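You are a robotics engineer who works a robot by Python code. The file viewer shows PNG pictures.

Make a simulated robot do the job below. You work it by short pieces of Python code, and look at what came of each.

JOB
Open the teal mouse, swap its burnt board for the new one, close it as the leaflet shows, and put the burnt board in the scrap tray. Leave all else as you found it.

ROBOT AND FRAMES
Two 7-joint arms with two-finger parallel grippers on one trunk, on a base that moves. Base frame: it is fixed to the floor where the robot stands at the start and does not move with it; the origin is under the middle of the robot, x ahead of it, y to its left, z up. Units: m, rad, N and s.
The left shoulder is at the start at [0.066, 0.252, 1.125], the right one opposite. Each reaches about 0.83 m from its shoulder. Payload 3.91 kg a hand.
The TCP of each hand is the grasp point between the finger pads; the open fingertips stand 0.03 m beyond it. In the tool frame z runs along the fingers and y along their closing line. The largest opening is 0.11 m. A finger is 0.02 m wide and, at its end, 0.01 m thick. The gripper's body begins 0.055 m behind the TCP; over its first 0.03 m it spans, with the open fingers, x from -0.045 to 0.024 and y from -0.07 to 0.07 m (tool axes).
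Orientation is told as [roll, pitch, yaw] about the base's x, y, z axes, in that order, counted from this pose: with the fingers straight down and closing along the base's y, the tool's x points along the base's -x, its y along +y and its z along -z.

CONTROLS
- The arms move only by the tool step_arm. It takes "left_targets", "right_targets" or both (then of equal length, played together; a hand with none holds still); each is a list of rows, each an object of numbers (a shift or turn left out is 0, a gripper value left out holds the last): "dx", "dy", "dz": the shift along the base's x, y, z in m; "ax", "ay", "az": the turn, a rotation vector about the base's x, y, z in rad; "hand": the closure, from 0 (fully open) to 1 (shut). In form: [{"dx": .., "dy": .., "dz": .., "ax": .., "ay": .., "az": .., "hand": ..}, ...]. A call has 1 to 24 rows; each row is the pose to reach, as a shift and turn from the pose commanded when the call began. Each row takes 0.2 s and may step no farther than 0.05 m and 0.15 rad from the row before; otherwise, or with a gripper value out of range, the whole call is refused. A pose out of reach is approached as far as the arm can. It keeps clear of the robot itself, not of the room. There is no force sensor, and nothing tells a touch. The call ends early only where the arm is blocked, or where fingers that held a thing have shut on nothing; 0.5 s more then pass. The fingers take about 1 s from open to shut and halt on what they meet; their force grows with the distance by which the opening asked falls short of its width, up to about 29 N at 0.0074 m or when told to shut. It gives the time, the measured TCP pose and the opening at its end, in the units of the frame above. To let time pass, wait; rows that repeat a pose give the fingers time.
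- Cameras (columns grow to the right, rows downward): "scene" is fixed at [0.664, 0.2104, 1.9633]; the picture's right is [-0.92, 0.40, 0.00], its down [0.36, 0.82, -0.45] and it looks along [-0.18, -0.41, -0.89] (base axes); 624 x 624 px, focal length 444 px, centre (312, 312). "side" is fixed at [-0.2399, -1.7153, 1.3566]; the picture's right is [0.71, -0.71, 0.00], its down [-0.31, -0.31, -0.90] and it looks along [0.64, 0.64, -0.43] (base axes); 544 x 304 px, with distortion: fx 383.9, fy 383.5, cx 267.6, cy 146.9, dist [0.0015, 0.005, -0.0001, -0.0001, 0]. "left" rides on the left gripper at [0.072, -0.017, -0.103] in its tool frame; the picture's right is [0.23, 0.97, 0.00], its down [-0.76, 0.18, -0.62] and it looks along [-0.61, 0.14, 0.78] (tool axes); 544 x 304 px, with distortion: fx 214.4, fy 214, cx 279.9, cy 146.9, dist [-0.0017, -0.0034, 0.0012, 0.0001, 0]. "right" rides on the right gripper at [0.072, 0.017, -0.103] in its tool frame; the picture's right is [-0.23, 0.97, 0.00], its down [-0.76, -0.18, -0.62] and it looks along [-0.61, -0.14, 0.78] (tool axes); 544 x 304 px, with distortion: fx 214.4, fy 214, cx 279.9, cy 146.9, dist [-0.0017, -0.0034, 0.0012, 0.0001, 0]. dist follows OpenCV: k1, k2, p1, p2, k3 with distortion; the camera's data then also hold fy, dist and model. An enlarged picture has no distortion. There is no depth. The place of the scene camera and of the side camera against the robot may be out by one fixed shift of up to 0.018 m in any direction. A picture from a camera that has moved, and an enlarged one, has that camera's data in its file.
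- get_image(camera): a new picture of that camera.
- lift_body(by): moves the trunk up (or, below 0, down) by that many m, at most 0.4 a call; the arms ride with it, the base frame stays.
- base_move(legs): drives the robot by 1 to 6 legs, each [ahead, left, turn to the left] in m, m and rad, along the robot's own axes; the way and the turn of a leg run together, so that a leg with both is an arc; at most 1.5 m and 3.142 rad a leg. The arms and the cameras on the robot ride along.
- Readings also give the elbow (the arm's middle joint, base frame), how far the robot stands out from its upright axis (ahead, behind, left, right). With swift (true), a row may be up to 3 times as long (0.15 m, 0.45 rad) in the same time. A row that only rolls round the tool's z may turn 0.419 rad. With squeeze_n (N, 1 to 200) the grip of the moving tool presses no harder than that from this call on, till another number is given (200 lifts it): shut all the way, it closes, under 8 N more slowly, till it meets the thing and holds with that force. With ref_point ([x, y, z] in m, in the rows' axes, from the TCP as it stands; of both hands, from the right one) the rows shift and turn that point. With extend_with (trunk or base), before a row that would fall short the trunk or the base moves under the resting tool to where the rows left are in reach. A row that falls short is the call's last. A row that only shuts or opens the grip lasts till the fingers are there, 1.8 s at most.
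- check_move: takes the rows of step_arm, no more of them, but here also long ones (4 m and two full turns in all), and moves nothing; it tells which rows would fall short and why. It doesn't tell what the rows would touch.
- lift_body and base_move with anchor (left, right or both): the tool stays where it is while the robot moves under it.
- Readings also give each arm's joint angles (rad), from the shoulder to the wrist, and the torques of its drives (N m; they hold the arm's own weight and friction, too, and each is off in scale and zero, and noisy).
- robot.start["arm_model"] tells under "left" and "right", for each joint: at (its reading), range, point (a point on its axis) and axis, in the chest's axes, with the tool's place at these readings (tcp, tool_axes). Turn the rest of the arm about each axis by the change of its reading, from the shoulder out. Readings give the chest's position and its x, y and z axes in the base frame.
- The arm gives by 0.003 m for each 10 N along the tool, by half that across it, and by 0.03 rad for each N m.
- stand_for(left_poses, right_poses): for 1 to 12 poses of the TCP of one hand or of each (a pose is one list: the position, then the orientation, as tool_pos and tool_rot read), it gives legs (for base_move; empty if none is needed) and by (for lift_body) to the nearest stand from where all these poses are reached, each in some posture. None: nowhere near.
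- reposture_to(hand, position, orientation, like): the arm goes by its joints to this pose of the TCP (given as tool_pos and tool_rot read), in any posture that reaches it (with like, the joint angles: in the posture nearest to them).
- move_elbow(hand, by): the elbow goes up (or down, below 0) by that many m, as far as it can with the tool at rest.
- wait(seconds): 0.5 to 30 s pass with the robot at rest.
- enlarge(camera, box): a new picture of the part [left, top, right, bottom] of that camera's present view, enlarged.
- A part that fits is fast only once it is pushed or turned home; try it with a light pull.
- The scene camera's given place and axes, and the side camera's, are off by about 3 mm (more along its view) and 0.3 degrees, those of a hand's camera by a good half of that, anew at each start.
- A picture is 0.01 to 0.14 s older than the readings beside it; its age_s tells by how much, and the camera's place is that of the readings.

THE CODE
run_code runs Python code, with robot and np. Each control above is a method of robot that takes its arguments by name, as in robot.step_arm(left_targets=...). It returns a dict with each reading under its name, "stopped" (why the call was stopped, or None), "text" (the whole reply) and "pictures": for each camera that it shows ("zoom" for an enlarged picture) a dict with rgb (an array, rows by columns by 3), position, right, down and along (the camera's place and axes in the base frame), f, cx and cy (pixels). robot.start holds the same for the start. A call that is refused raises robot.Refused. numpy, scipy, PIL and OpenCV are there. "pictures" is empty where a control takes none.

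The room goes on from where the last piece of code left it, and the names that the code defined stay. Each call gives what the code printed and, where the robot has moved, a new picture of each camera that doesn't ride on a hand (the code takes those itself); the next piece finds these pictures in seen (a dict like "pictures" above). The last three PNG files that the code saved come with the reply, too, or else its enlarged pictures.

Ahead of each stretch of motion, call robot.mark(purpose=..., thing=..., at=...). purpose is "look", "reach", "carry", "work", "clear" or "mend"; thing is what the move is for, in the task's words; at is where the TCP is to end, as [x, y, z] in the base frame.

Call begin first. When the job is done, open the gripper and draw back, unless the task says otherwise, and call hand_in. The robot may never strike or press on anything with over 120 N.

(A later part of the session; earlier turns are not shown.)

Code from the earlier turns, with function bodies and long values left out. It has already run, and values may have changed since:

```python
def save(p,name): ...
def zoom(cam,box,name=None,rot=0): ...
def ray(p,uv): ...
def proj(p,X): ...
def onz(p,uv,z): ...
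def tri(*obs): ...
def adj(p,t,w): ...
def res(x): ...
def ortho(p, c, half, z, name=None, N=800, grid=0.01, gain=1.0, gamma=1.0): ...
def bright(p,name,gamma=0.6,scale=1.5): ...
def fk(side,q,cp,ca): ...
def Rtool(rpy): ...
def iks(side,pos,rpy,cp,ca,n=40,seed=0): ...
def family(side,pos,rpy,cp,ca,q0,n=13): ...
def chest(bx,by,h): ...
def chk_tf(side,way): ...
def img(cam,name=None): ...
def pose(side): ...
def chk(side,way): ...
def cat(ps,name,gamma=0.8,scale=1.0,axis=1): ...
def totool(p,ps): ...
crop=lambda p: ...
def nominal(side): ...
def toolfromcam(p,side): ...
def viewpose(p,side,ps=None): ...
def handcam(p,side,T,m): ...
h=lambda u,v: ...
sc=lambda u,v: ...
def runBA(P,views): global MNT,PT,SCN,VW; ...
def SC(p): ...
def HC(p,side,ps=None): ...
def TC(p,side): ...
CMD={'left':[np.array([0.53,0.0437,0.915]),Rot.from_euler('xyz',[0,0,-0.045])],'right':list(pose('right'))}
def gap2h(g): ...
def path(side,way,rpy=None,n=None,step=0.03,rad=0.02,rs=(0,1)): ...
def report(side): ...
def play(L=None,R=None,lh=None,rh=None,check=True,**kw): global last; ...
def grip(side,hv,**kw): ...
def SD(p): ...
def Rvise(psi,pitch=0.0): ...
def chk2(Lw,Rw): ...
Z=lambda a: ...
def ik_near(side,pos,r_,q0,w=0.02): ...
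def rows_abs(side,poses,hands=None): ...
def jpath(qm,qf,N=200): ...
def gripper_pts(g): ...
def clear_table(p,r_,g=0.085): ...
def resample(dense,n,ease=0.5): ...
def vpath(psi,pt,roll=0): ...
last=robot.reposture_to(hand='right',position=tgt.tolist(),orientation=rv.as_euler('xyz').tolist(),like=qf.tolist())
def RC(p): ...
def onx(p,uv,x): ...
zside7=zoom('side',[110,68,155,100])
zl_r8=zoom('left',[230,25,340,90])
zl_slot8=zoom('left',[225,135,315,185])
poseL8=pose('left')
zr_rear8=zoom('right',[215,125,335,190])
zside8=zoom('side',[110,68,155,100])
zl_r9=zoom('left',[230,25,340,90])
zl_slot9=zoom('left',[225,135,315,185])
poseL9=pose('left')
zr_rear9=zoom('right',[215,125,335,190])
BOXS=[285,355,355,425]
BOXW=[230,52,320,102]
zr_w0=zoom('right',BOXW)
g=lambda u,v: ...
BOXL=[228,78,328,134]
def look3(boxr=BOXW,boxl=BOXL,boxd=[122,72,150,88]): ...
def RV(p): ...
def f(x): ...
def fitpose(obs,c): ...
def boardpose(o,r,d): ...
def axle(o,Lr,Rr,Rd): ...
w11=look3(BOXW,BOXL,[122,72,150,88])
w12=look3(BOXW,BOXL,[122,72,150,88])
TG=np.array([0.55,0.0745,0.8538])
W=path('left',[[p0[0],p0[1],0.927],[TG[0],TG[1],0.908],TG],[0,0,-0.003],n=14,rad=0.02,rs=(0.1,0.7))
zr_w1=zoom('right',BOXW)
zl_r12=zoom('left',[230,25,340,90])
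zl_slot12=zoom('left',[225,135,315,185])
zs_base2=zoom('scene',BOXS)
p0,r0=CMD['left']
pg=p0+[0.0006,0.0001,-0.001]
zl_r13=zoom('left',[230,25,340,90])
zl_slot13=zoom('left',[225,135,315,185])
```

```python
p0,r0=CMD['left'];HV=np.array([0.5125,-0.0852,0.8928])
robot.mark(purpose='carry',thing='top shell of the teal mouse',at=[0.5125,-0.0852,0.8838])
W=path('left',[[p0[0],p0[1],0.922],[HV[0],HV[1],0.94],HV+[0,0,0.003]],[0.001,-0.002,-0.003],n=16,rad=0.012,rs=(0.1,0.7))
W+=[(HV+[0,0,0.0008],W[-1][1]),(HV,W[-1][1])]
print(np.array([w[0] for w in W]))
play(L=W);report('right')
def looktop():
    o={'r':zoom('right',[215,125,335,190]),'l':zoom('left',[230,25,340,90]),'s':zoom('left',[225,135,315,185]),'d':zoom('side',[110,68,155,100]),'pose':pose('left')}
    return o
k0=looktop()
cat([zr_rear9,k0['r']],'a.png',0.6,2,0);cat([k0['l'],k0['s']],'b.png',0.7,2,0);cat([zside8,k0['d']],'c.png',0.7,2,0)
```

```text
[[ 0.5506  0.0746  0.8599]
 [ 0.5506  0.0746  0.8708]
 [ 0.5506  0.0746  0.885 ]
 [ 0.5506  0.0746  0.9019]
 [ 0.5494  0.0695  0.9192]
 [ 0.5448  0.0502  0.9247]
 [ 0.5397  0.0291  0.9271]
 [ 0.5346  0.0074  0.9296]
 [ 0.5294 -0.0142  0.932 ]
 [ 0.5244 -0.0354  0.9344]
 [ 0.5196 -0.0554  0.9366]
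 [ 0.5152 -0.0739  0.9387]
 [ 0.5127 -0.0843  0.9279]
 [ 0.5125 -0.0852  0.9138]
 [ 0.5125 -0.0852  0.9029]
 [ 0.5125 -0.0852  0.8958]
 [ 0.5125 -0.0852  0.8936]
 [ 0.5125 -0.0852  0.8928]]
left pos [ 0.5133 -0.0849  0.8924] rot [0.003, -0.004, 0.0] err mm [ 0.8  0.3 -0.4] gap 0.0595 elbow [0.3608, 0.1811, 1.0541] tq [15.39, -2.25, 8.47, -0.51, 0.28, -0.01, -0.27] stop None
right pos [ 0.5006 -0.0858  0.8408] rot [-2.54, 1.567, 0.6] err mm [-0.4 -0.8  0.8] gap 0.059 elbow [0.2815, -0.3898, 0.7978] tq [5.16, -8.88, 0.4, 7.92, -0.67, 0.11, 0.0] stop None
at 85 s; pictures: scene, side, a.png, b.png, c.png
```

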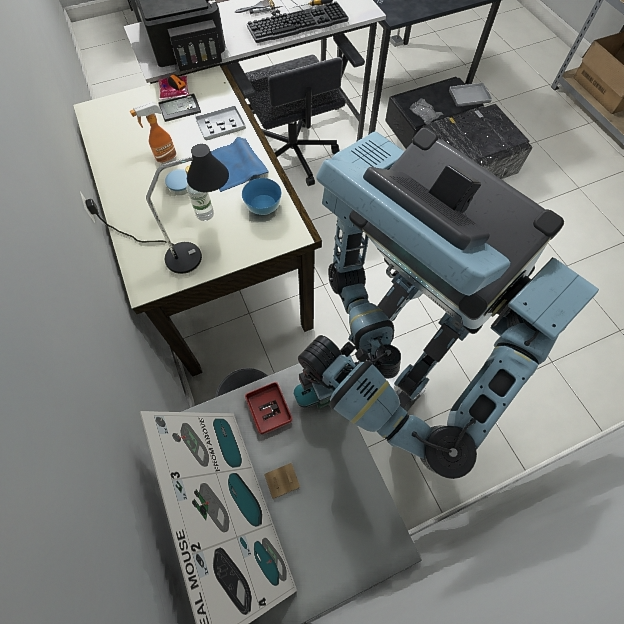

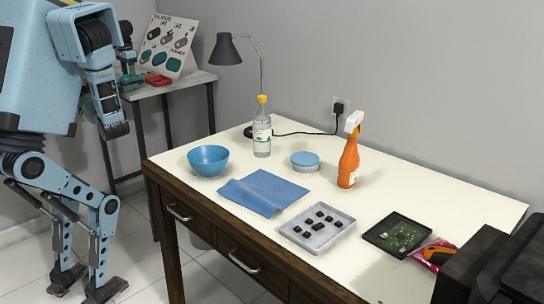

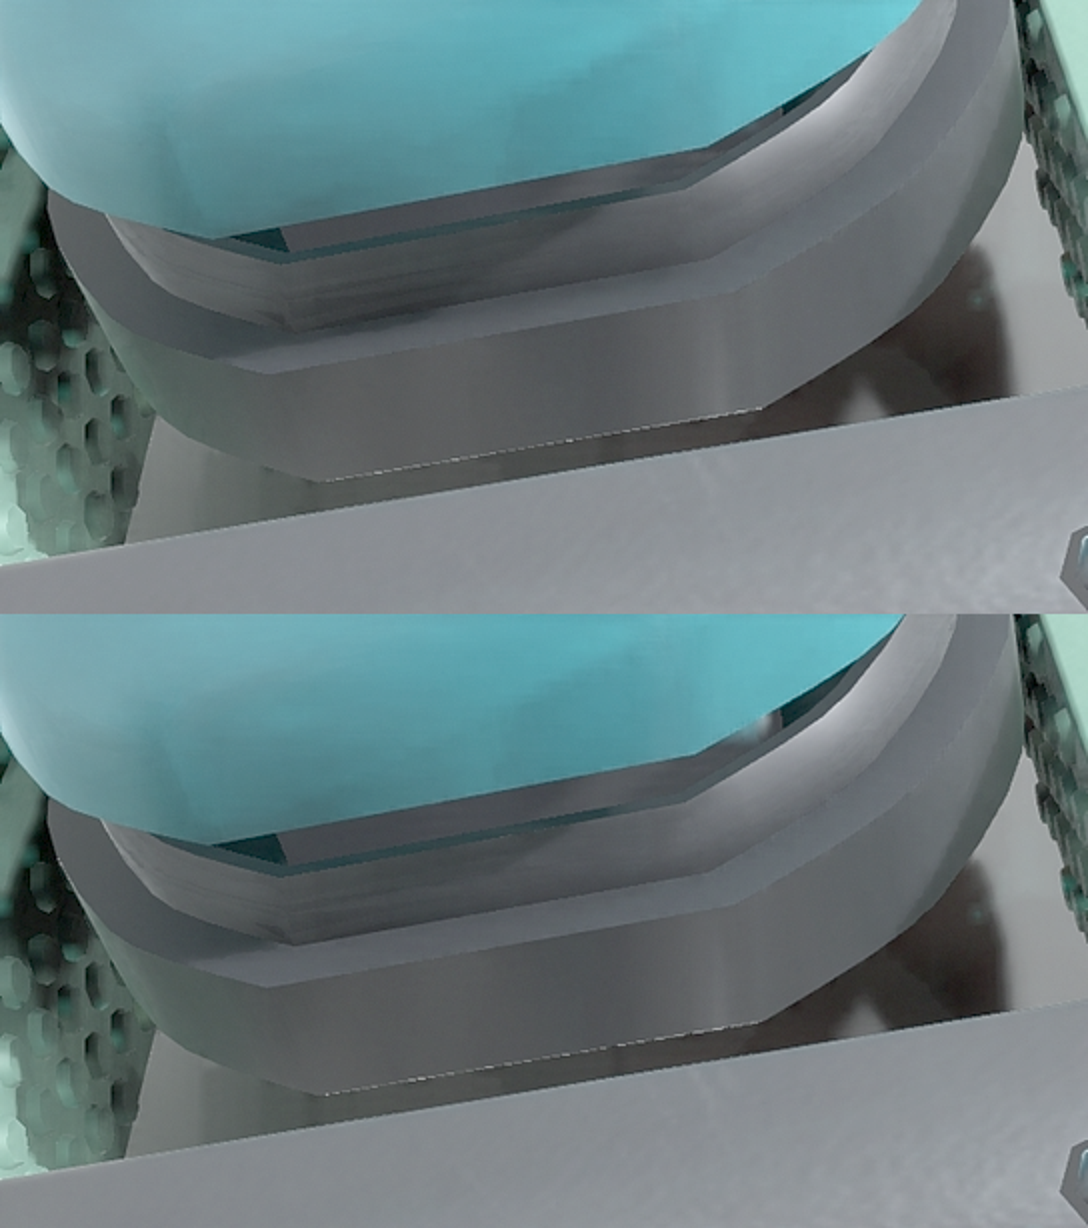

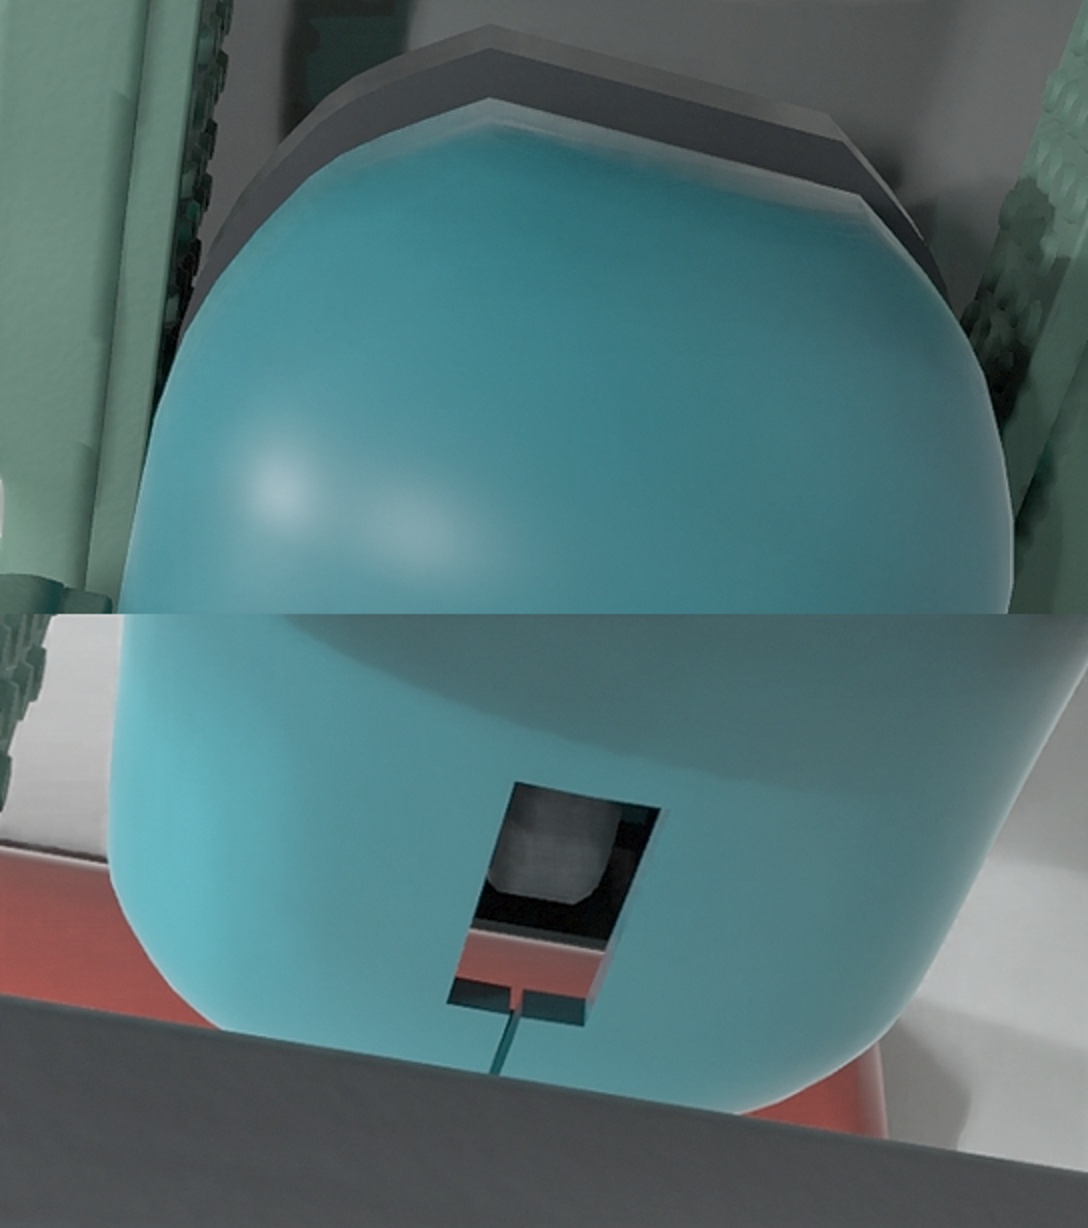

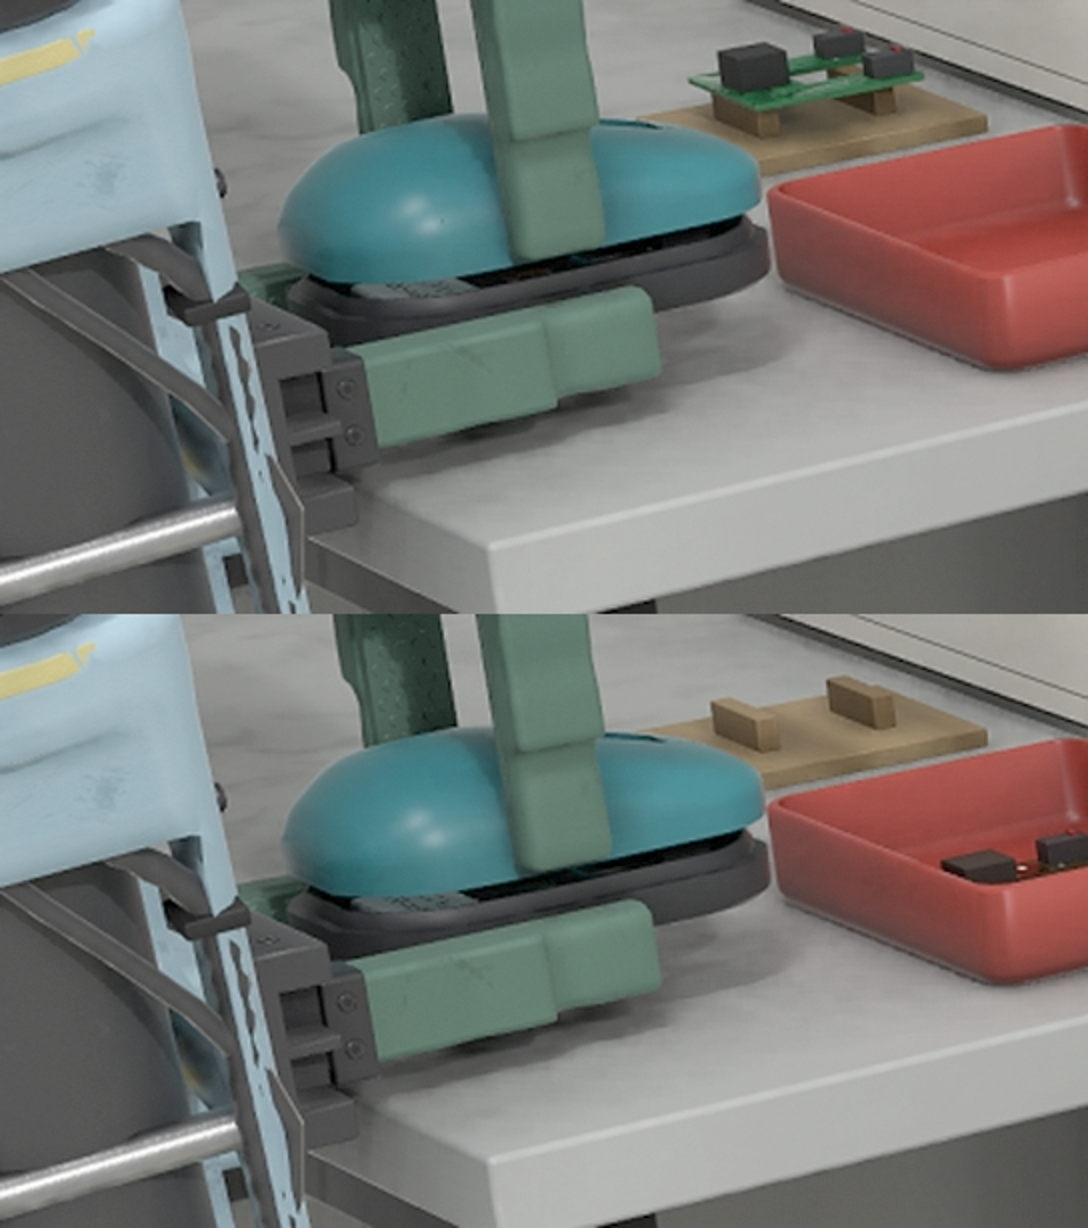

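```python
def topoff(zr_,zl_,ps,tr,tl,bl,zs_=None,wheel=None,slot=None):
    lc=HC(zl_,'left',ps);B_=[PT['seamR'],PT['seamL']]
    sh=np.mean([b-onz(lc,h(*uv),b[2]) for b,uv in zip(B_,bl)],0);lc=adj(lc,sh,np.zeros(3))
    Bt=[tri((RV(zr_),h(*a)),(lc,h(*b)))[0] for a,b in zip(((736,290),(265,374)),bl)]
    Tt=[tri((RV(zr_),h(*a)),(lc,h(*b))) for a,b in zip(tr,tl)]
    D=[(t[0]-b)*1000 for t,b in zip(Tt,Bt)];print('rear R',D[0].round(2),'rear L',D[1].round(2),Tt[0][1]*1000)
    if zs_ is not None:
        sc_=adj(HC(zs_,'left',ps),sh,np.zeros(3));dz=np.mean(D,0)[2]/1000
        print('slot front - wheel',((onz(sc_,h(*slot),0.8698+dz)-onz(sc_,h(*wheel),0.870))*1000).round(2))
    return np.mean(D,0)/1000
topoff(zr_rear8,zl_r8,poseL8,((736,290),(265,374)),((485,107),(854,201)),((485,107),(854,201)),zl_slot8,(531,1011),(516,1025.5))
topoff(zr_rear9,zl_r9,poseL9,((706,147),(221,238)),((485,107),(854,201)),((490,77),(843,169)),zl_slot9,(544,915),(516,1025.5))
d=topoff(k0['r'],k0['l'],k0['pose'],((696,139),(212,231)),((489,98),(859,194)),((490,47),(845,141)),k0['s'],(536,899),(515,1014.5))
```

```text
rear R [0. 0. 0.] rear L [0. 0. 0.] [0.1182 0.1182]
slot front - wheel [ 1.64 -0.65 -0.2 ]
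rear R [ 0.13 -0.24  8.57] rear L [ 0.09 -0.65  8.65] [0.2162 0.2162]
slot front - wheel [ 2.13 -1.07  8.41]
rear R [1.29 0.24 8.27] rear L [1.29 0.07 8.27] [0.1713 0.1713]
slot front - wheel [ 2.76 -0.49  8.07]
at 85 s; pictures: none, as the robot has not moved
```

```python
p0,r0=CMD['left'];dxy=np.array([-0.0011,-0.0002,0])
robot.mark(purpose='carry',thing='top shell of the teal mouse',at=list(map(float,p0+dxy+[0,0,-0.0078])))
W=[(p0+dxy+[0,0,-0.0078*k],r0) for k in(0.1,0.3,0.52,0.73,0.9,1)]
play(L=W);report('right')
k1=looktop()
cat([zr_rear8,k1['r']],'a.png',0.6,2,0);cat([k1['l'],k1['s']],'b.png',0.7,2,0);cat([zside7,k1['d']],'c.png',0.7,2,0)
```

```text
left pos [ 0.5119 -0.086   0.886 ] rot [0.003, -0.002, -0.002] err mm [ 0.5 -0.6  1. ] gap 0.0595 elbow [0.3629, 0.1822, 1.0504] tq [15.06, -1.58, 8.17, -0.21, 0.32, 0.03, -0.27] stop None
right pos [ 0.5005 -0.0859  0.8407] rot [-2.409, 1.567, 0.733] err mm [-0.5 -0.9  0.7] gap 0.059 elbow [0.2815, -0.3898, 0.7978] tq [5.21, -9.12, 0.52, 7.88, -0.76, 0.23, 0.01] stop None
at 87 s; pictures: scene, side, a.png, b.png, c.png
```

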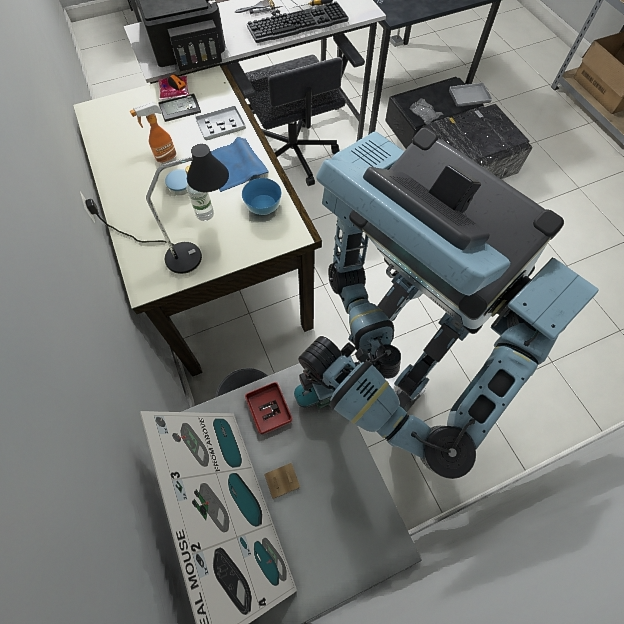

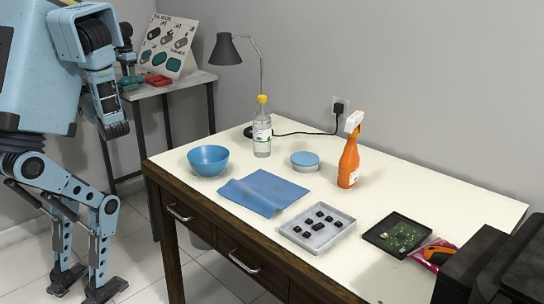

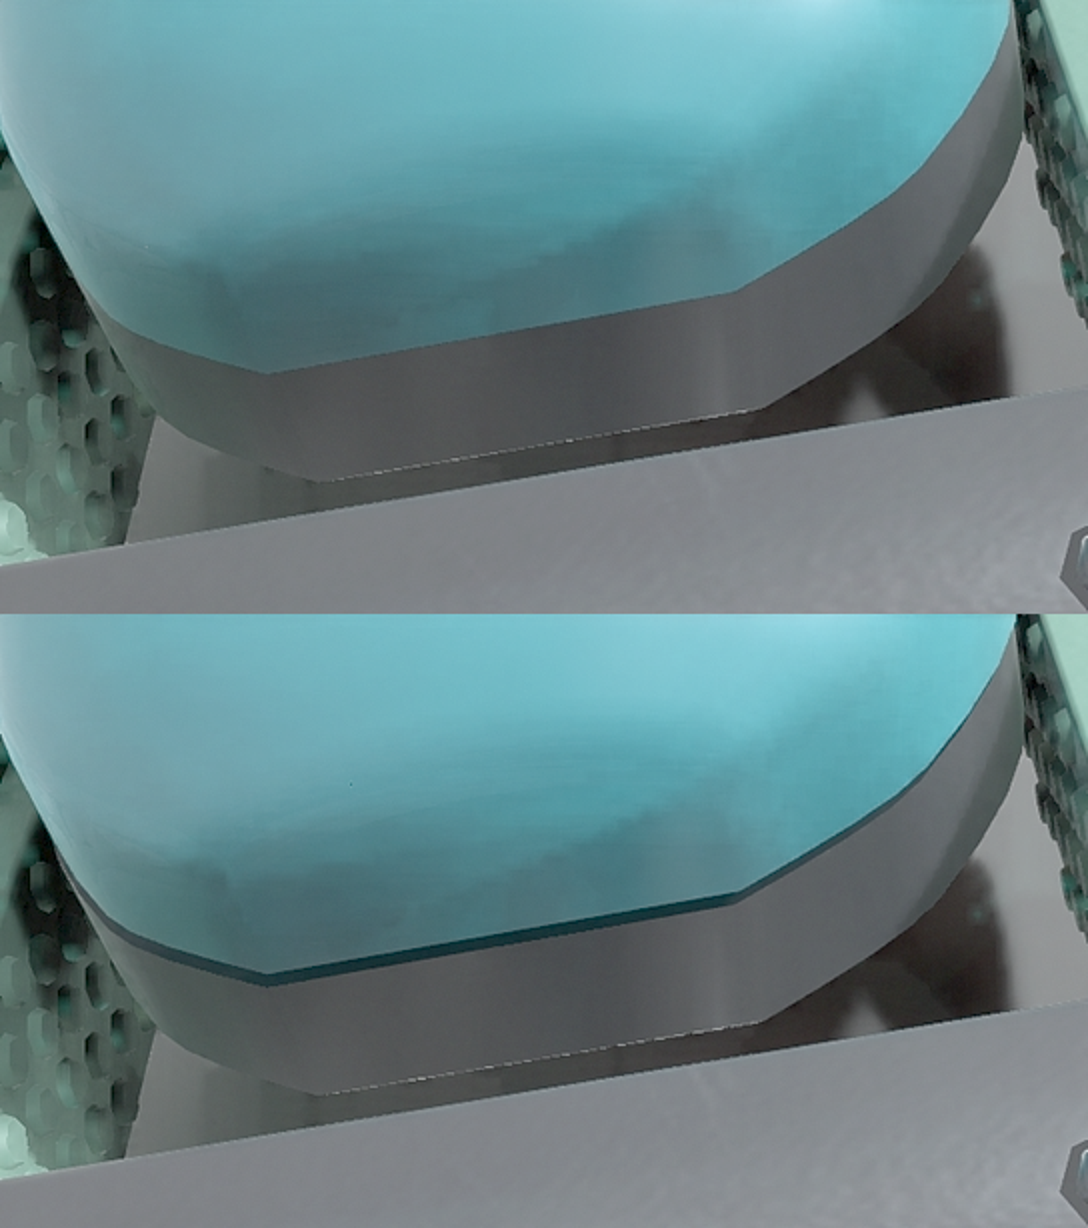

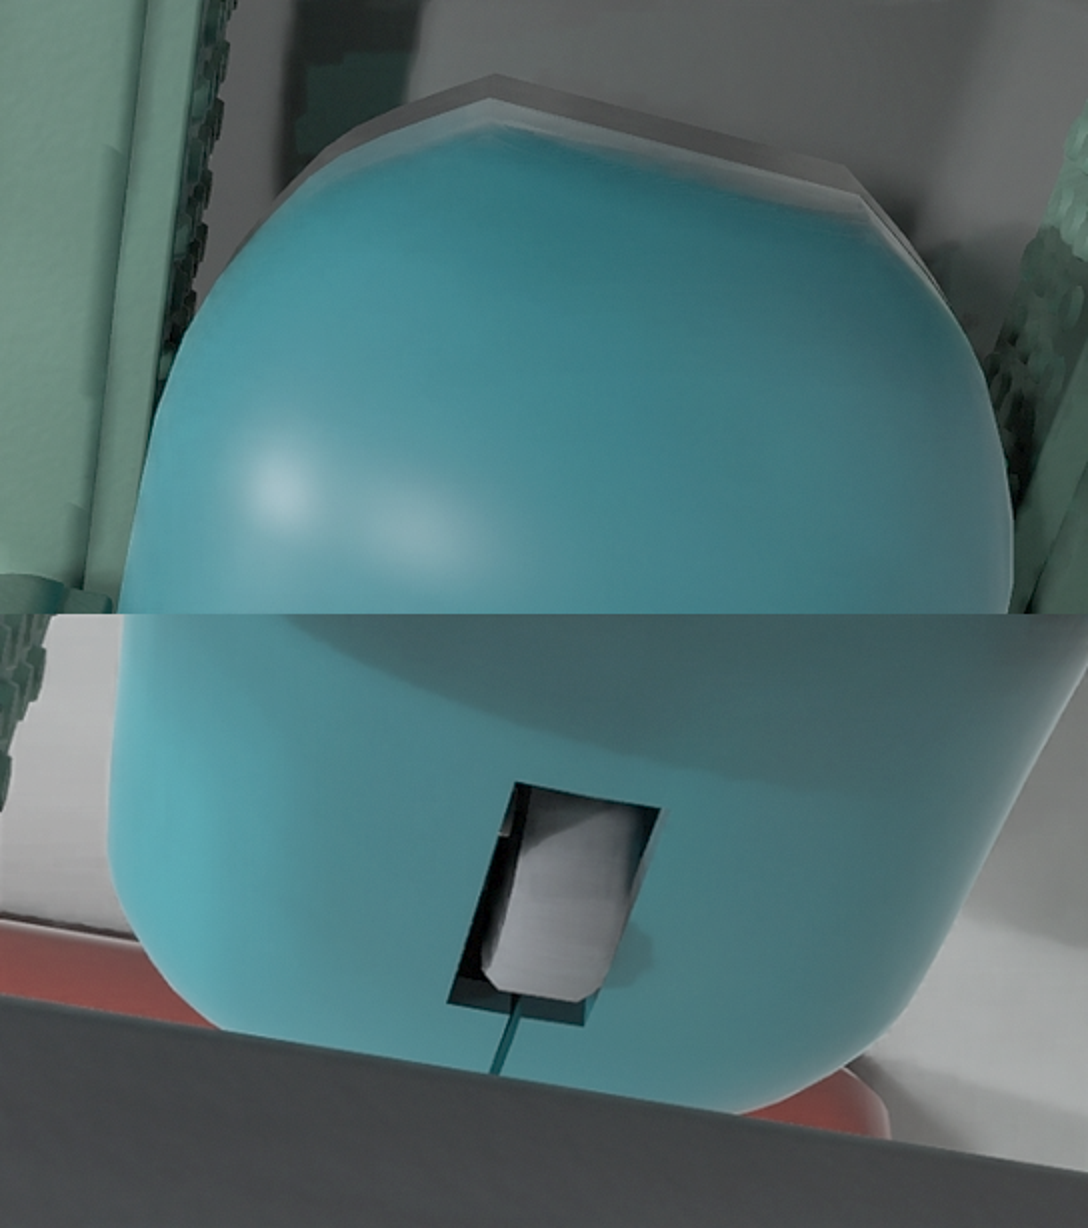

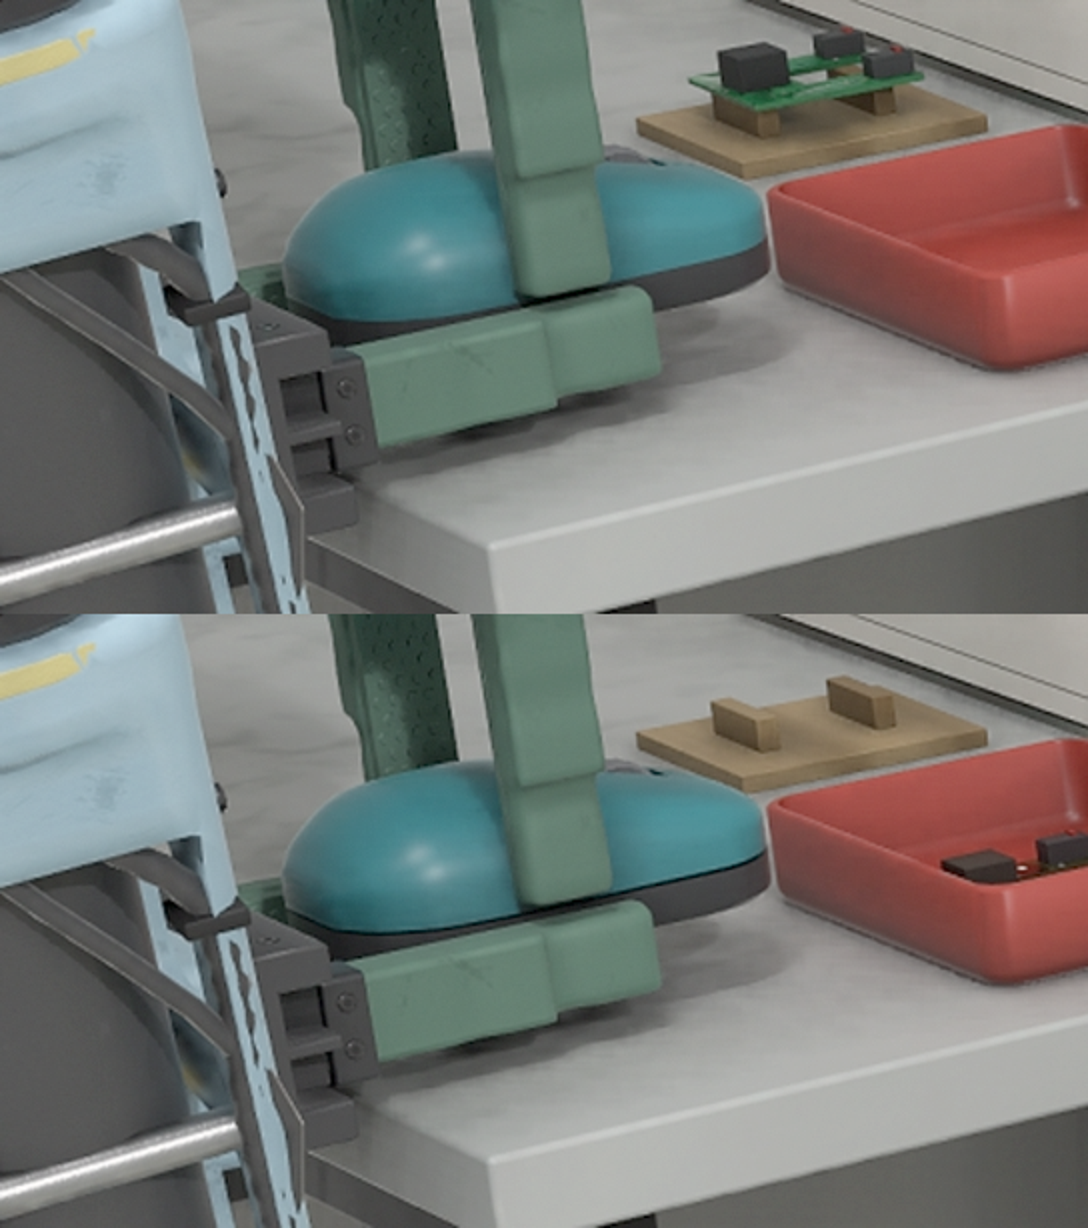

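```python
p0,r0=CMD['left'];pN=p0+[0.0001,0.0003,-0.0009]
robot.mark(purpose='work',thing='top shell of the teal mouse',at=list(map(float,pN+[0,0,-0.006])))
W=[(pN+[0,0,z],r0) for z in(0.0001,-0.0015,-0.0033,-0.005,-0.006)]
play(L=W);report('right')
k2=looktop()
cat([zr_rear8,k2['r']],'a.png',0.6,2,0);cat([k2['l'],k2['s']],'b.png',0.7,2,0);cat([zside7,k2['d']],'c.png',0.7,2,0)
```

```text
left pos [ 0.5126 -0.0861  0.8819] rot [-0.001, -0.005, -0.004] err mm [ 1.1 -1.   3.8] gap 0.0595 elbow [0.362, 0.1838, 1.0486] tq [11.87, -1.06, 5.52, -0.09, 0.5, -0.14, -0.17] stop None
right pos [ 0.5004 -0.085   0.8376] rot [-0.234, 1.567, 2.907] err mm [-0.6  0.  -2.4] gap 0.059 elbow [0.2814, -0.391, 0.7969] tq [8.14, -10.98, 1.35, 10.48, -2.18, 0.39, -0.02] stop None
at 88 s; pictures: scene, side, a.png, b.png, c.png
```

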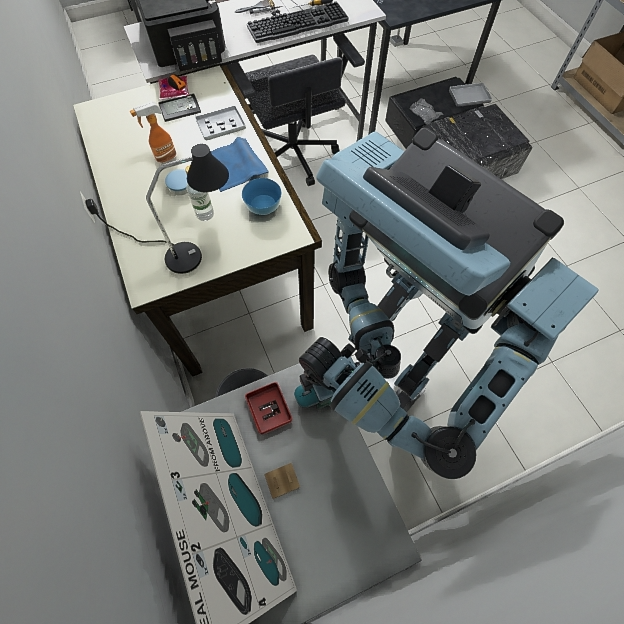

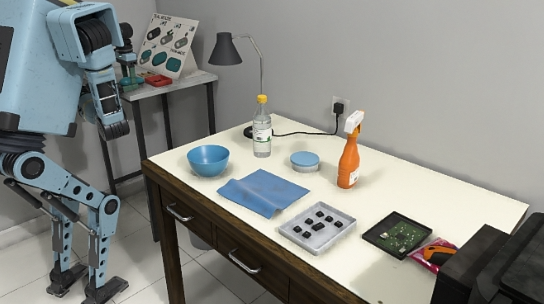

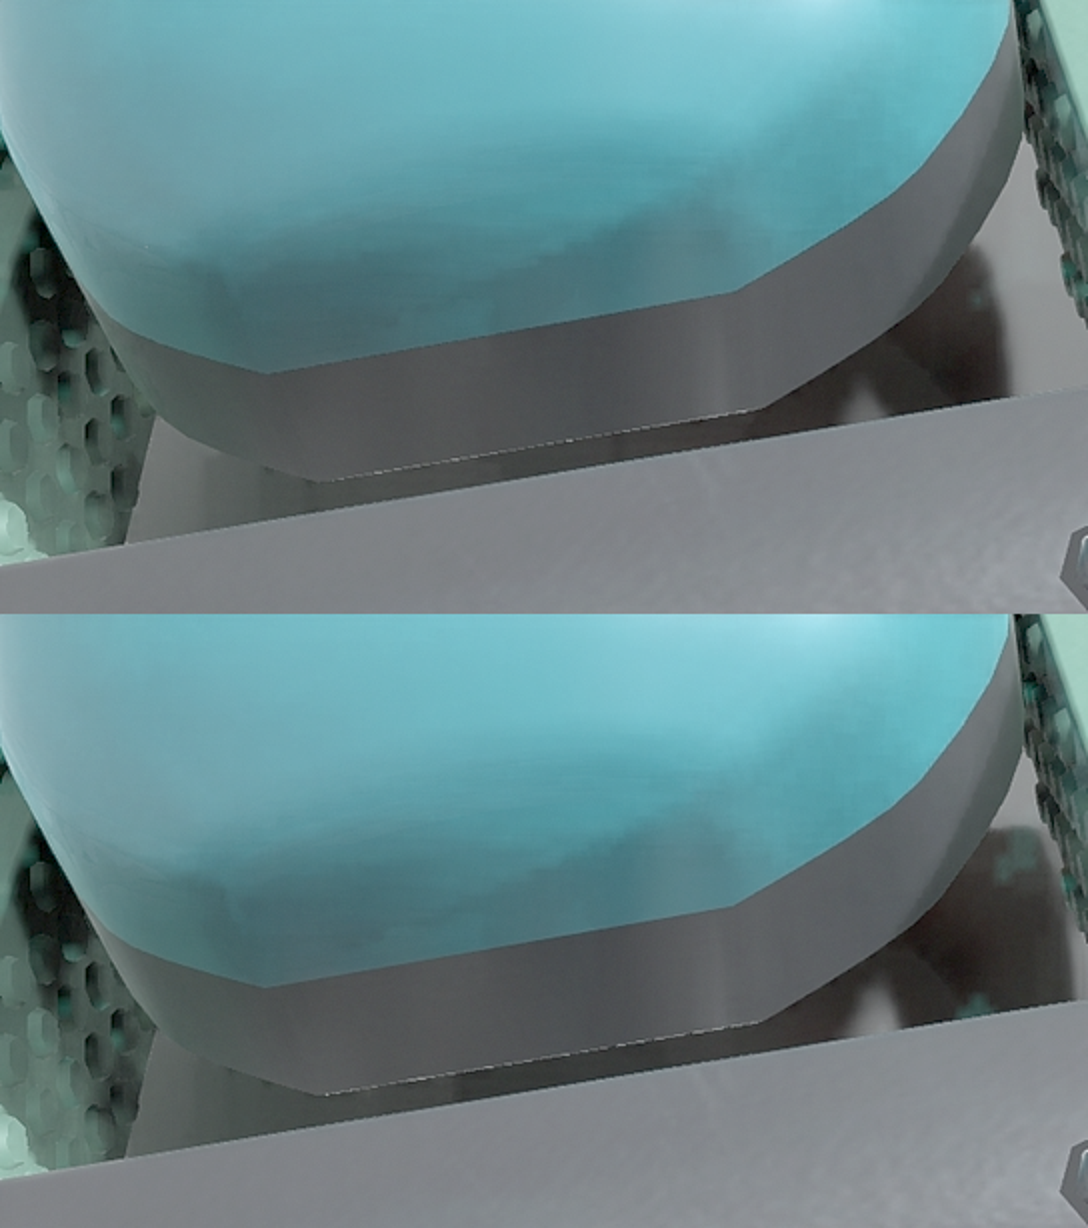

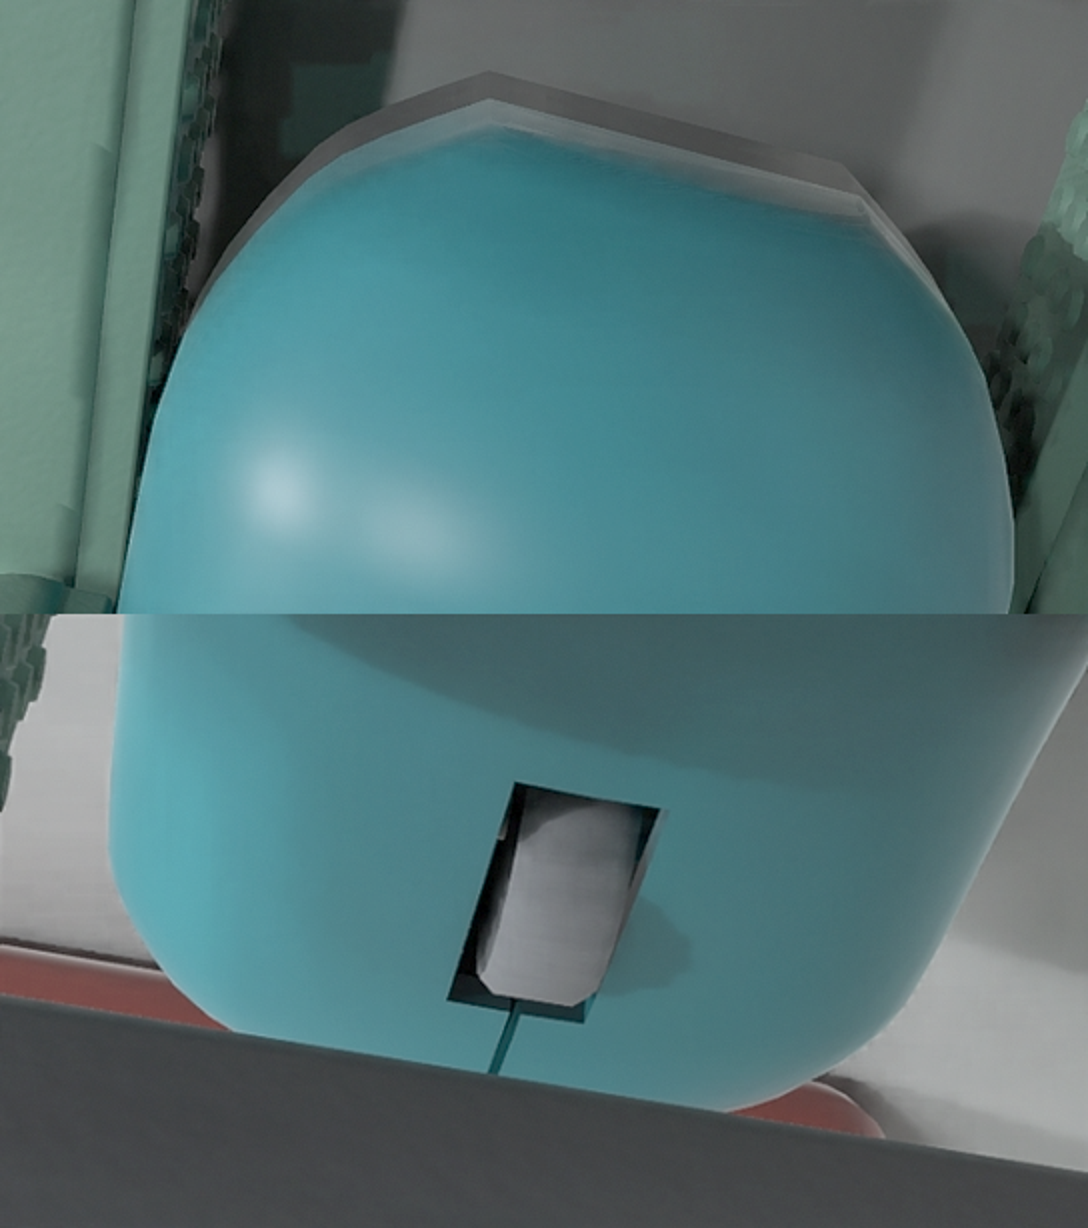

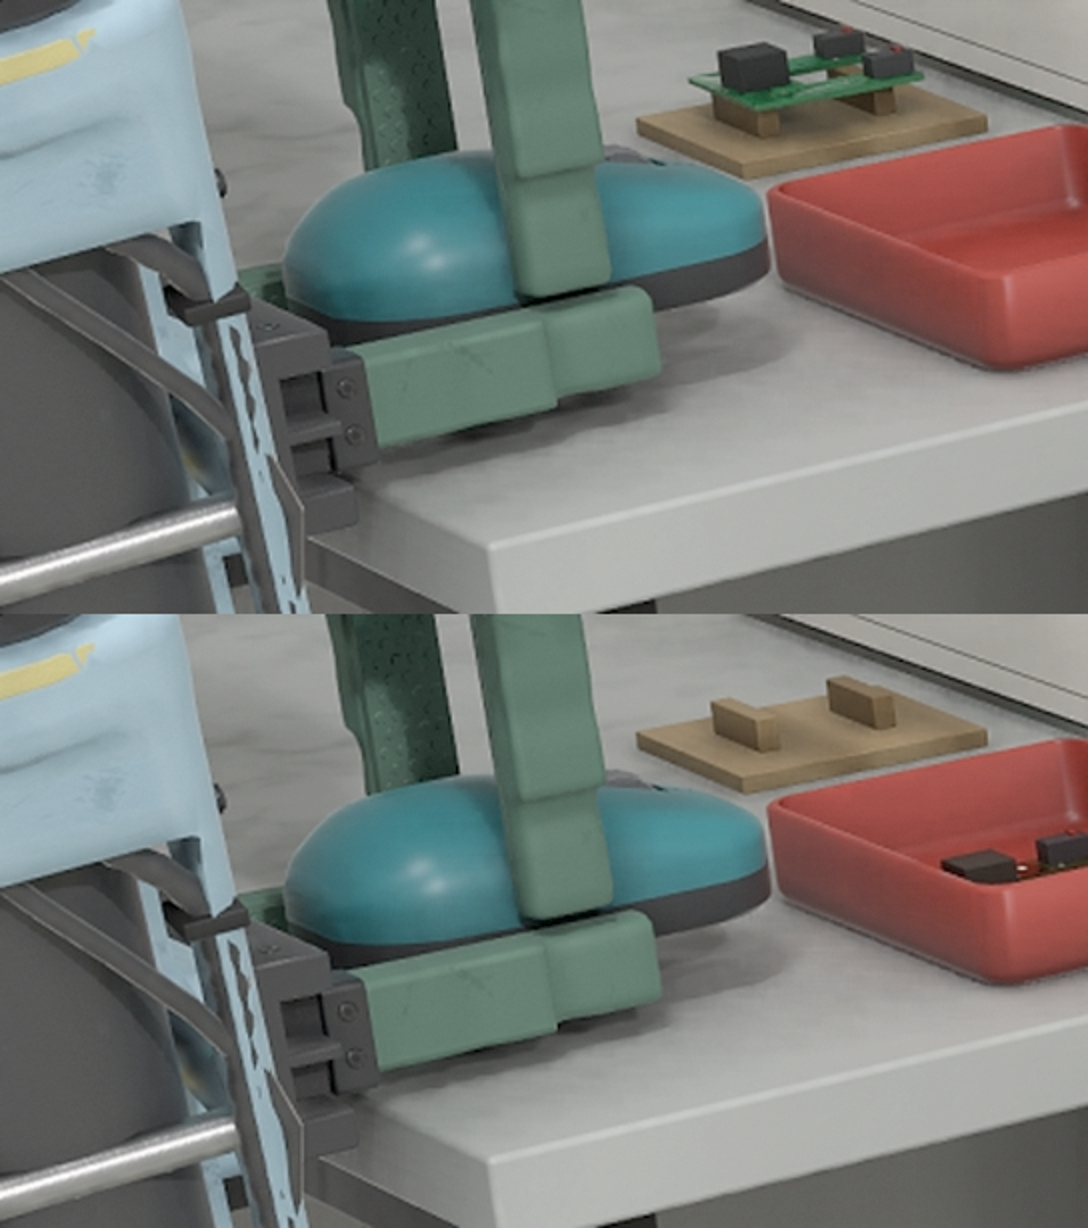

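```python
robot.mark(purpose='work',thing='top shell of the teal mouse',at=list(map(float,pN+[0,0,0.0014])))
play(L=path('left',[pN+[0,0,0.0014]],n=5));report('right')
k3=looktop()
cat([zr_rear8,k3['r']],'a.png',0.6,2,0);cat([zside7,k3['d']],'c.png',0.7,2,0)
```

```text
left pos [ 0.5116 -0.085   0.8846] rot [0.001, -0.005, -0.004] err mm [ 0.1  0.1 -0.9] gap 0.0595 elbow [0.3596, 0.1839, 1.0495] tq [15.5, -2.26, 8.07, -0.03, 0.53, -0.3, -0.23] stop None
right pos [ 0.5008 -0.0862  0.8399] rot [-1.151, 1.567, 1.991] err mm [-0.2 -1.2 -0.1] gap 0.059 elbow [0.2824, -0.3904, 0.7951] tq [6.26, -8.45, 0.89, 8.3, -0.99, 0.06, -0.05] stop None
at 89 s; pictures: scene, side, a.png, c.png
```

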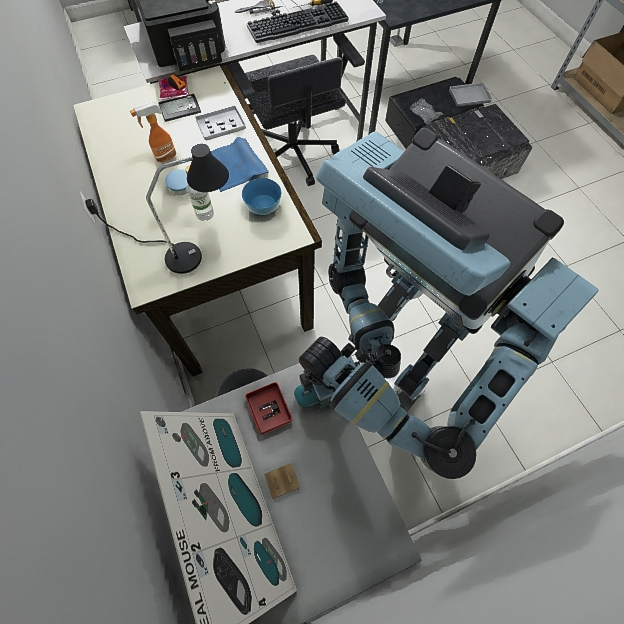

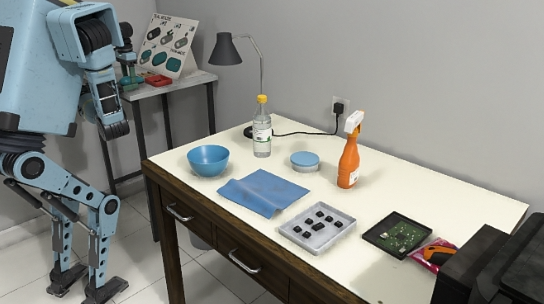

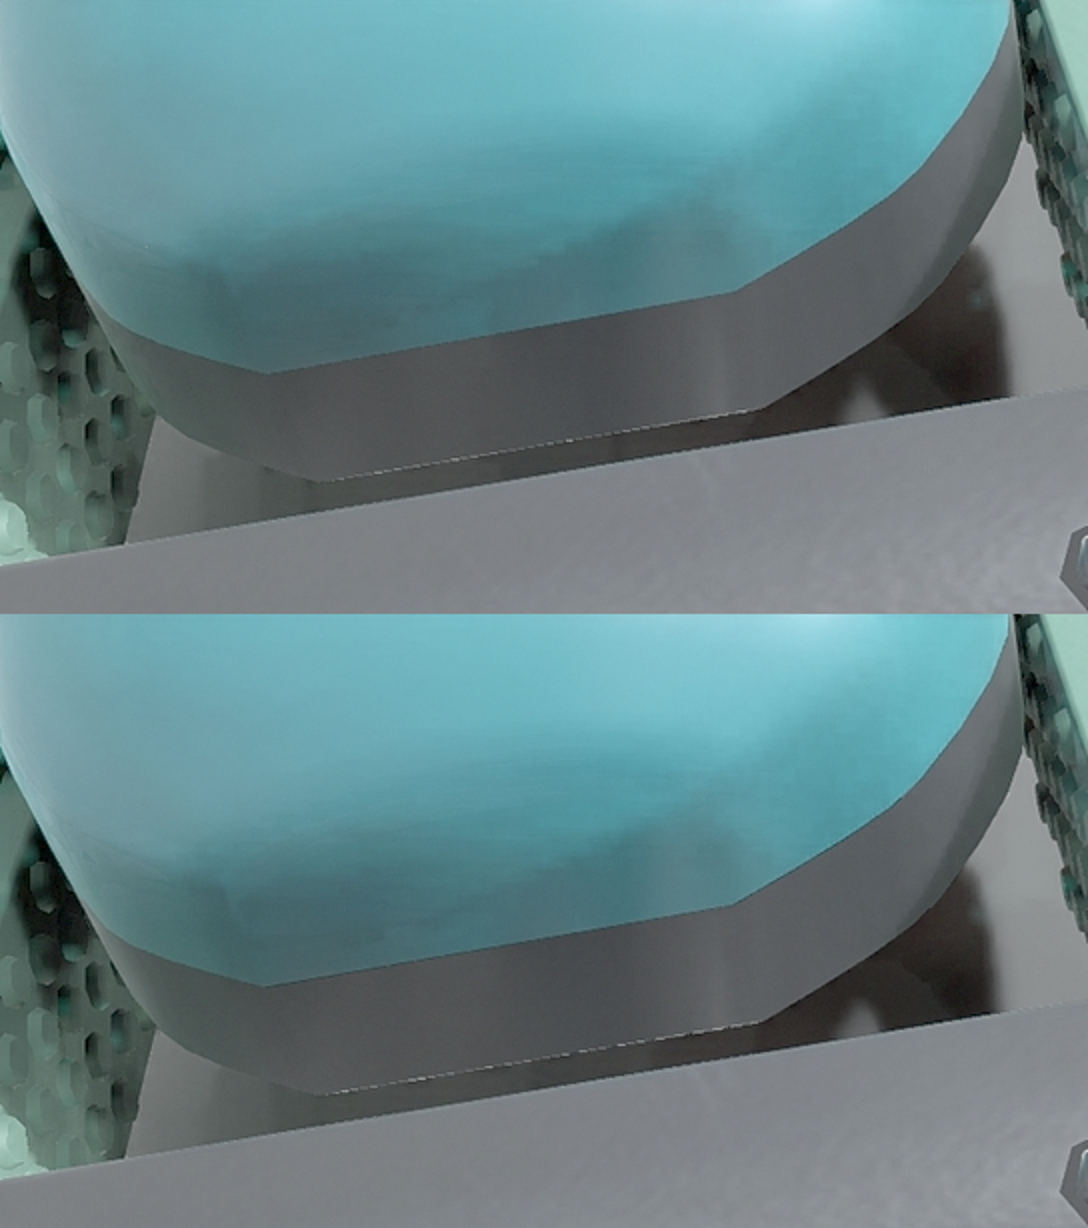

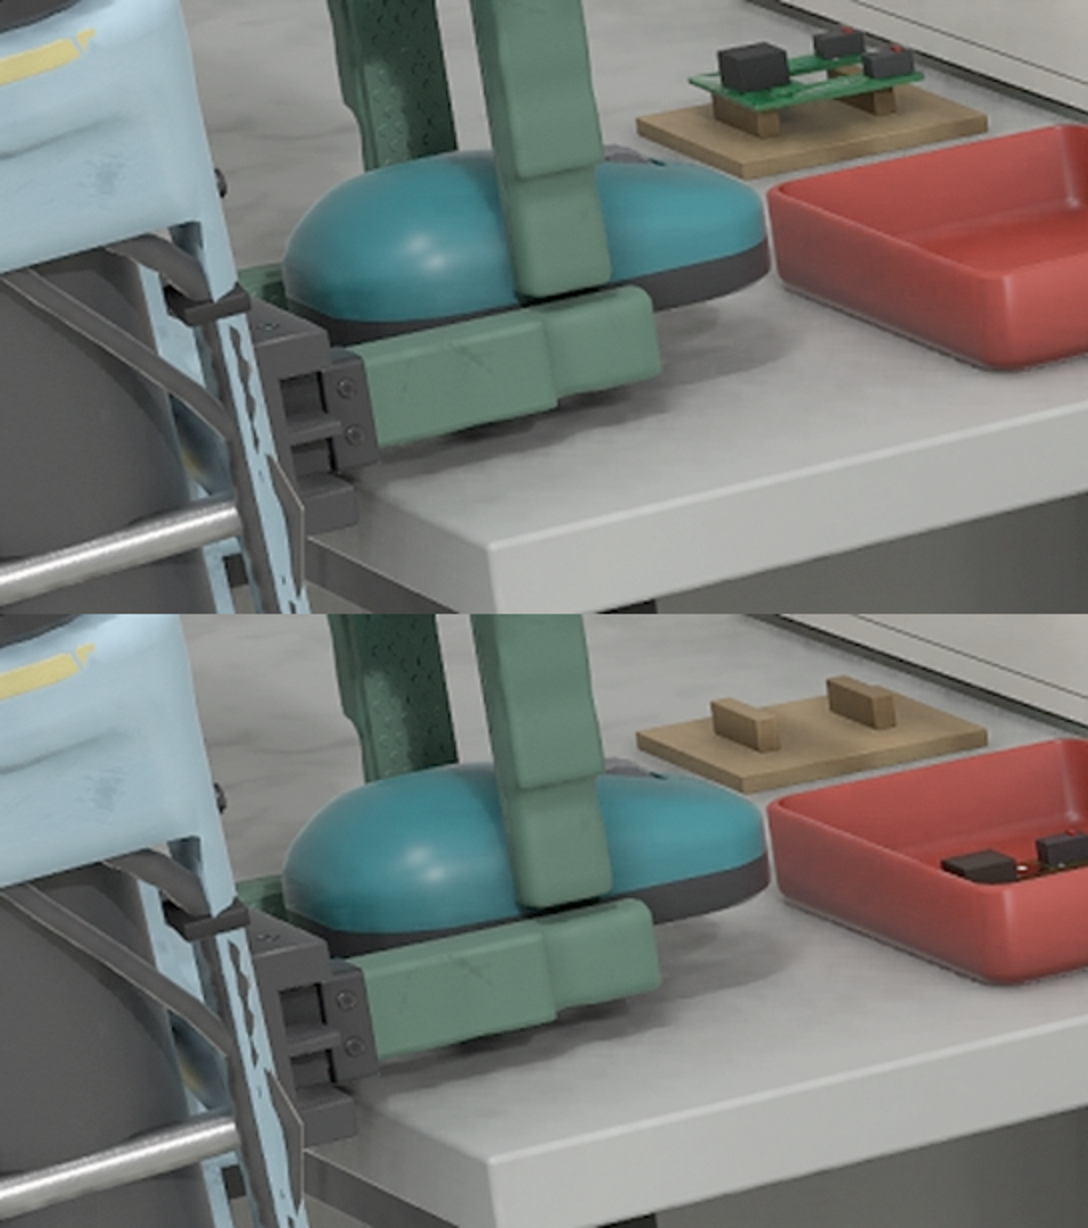

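```python
robot.mark(purpose='work',thing='top shell of the teal mouse',at=list(map(float,pN+[0,0,0.0029])))
play(L=path('left',[pN+[0,0,0.0029]],n=3));report('right')
k4=looktop()
cat([k3['r'],k4['r']],'a.png',0.6,2,0);cat([k3['d'],k4['d']],'c.png',0.7,2,0)
```

```text
left pos [ 0.5117 -0.085   0.885 ] rot [0.001, -0.003, -0.004] err mm [ 0.2  0.1 -2. ] gap 0.0595 elbow [0.3596, 0.1839, 1.0495] tq [16.38, -2.51, 9.07, 0.19, 0.43, -0.23, -0.23] stop None
right pos [ 0.5009 -0.0862  0.8403] rot [-1.634, 1.569, 1.509] err mm [-0.1 -1.2  0.3] gap 0.059 elbow [0.2824, -0.3904, 0.7951] tq [4.56, -7.27, 0.87, 7.07, -0.31, -0.07, -0.04] stop None
at 90 s; pictures: scene, side, a.png, c.png
```

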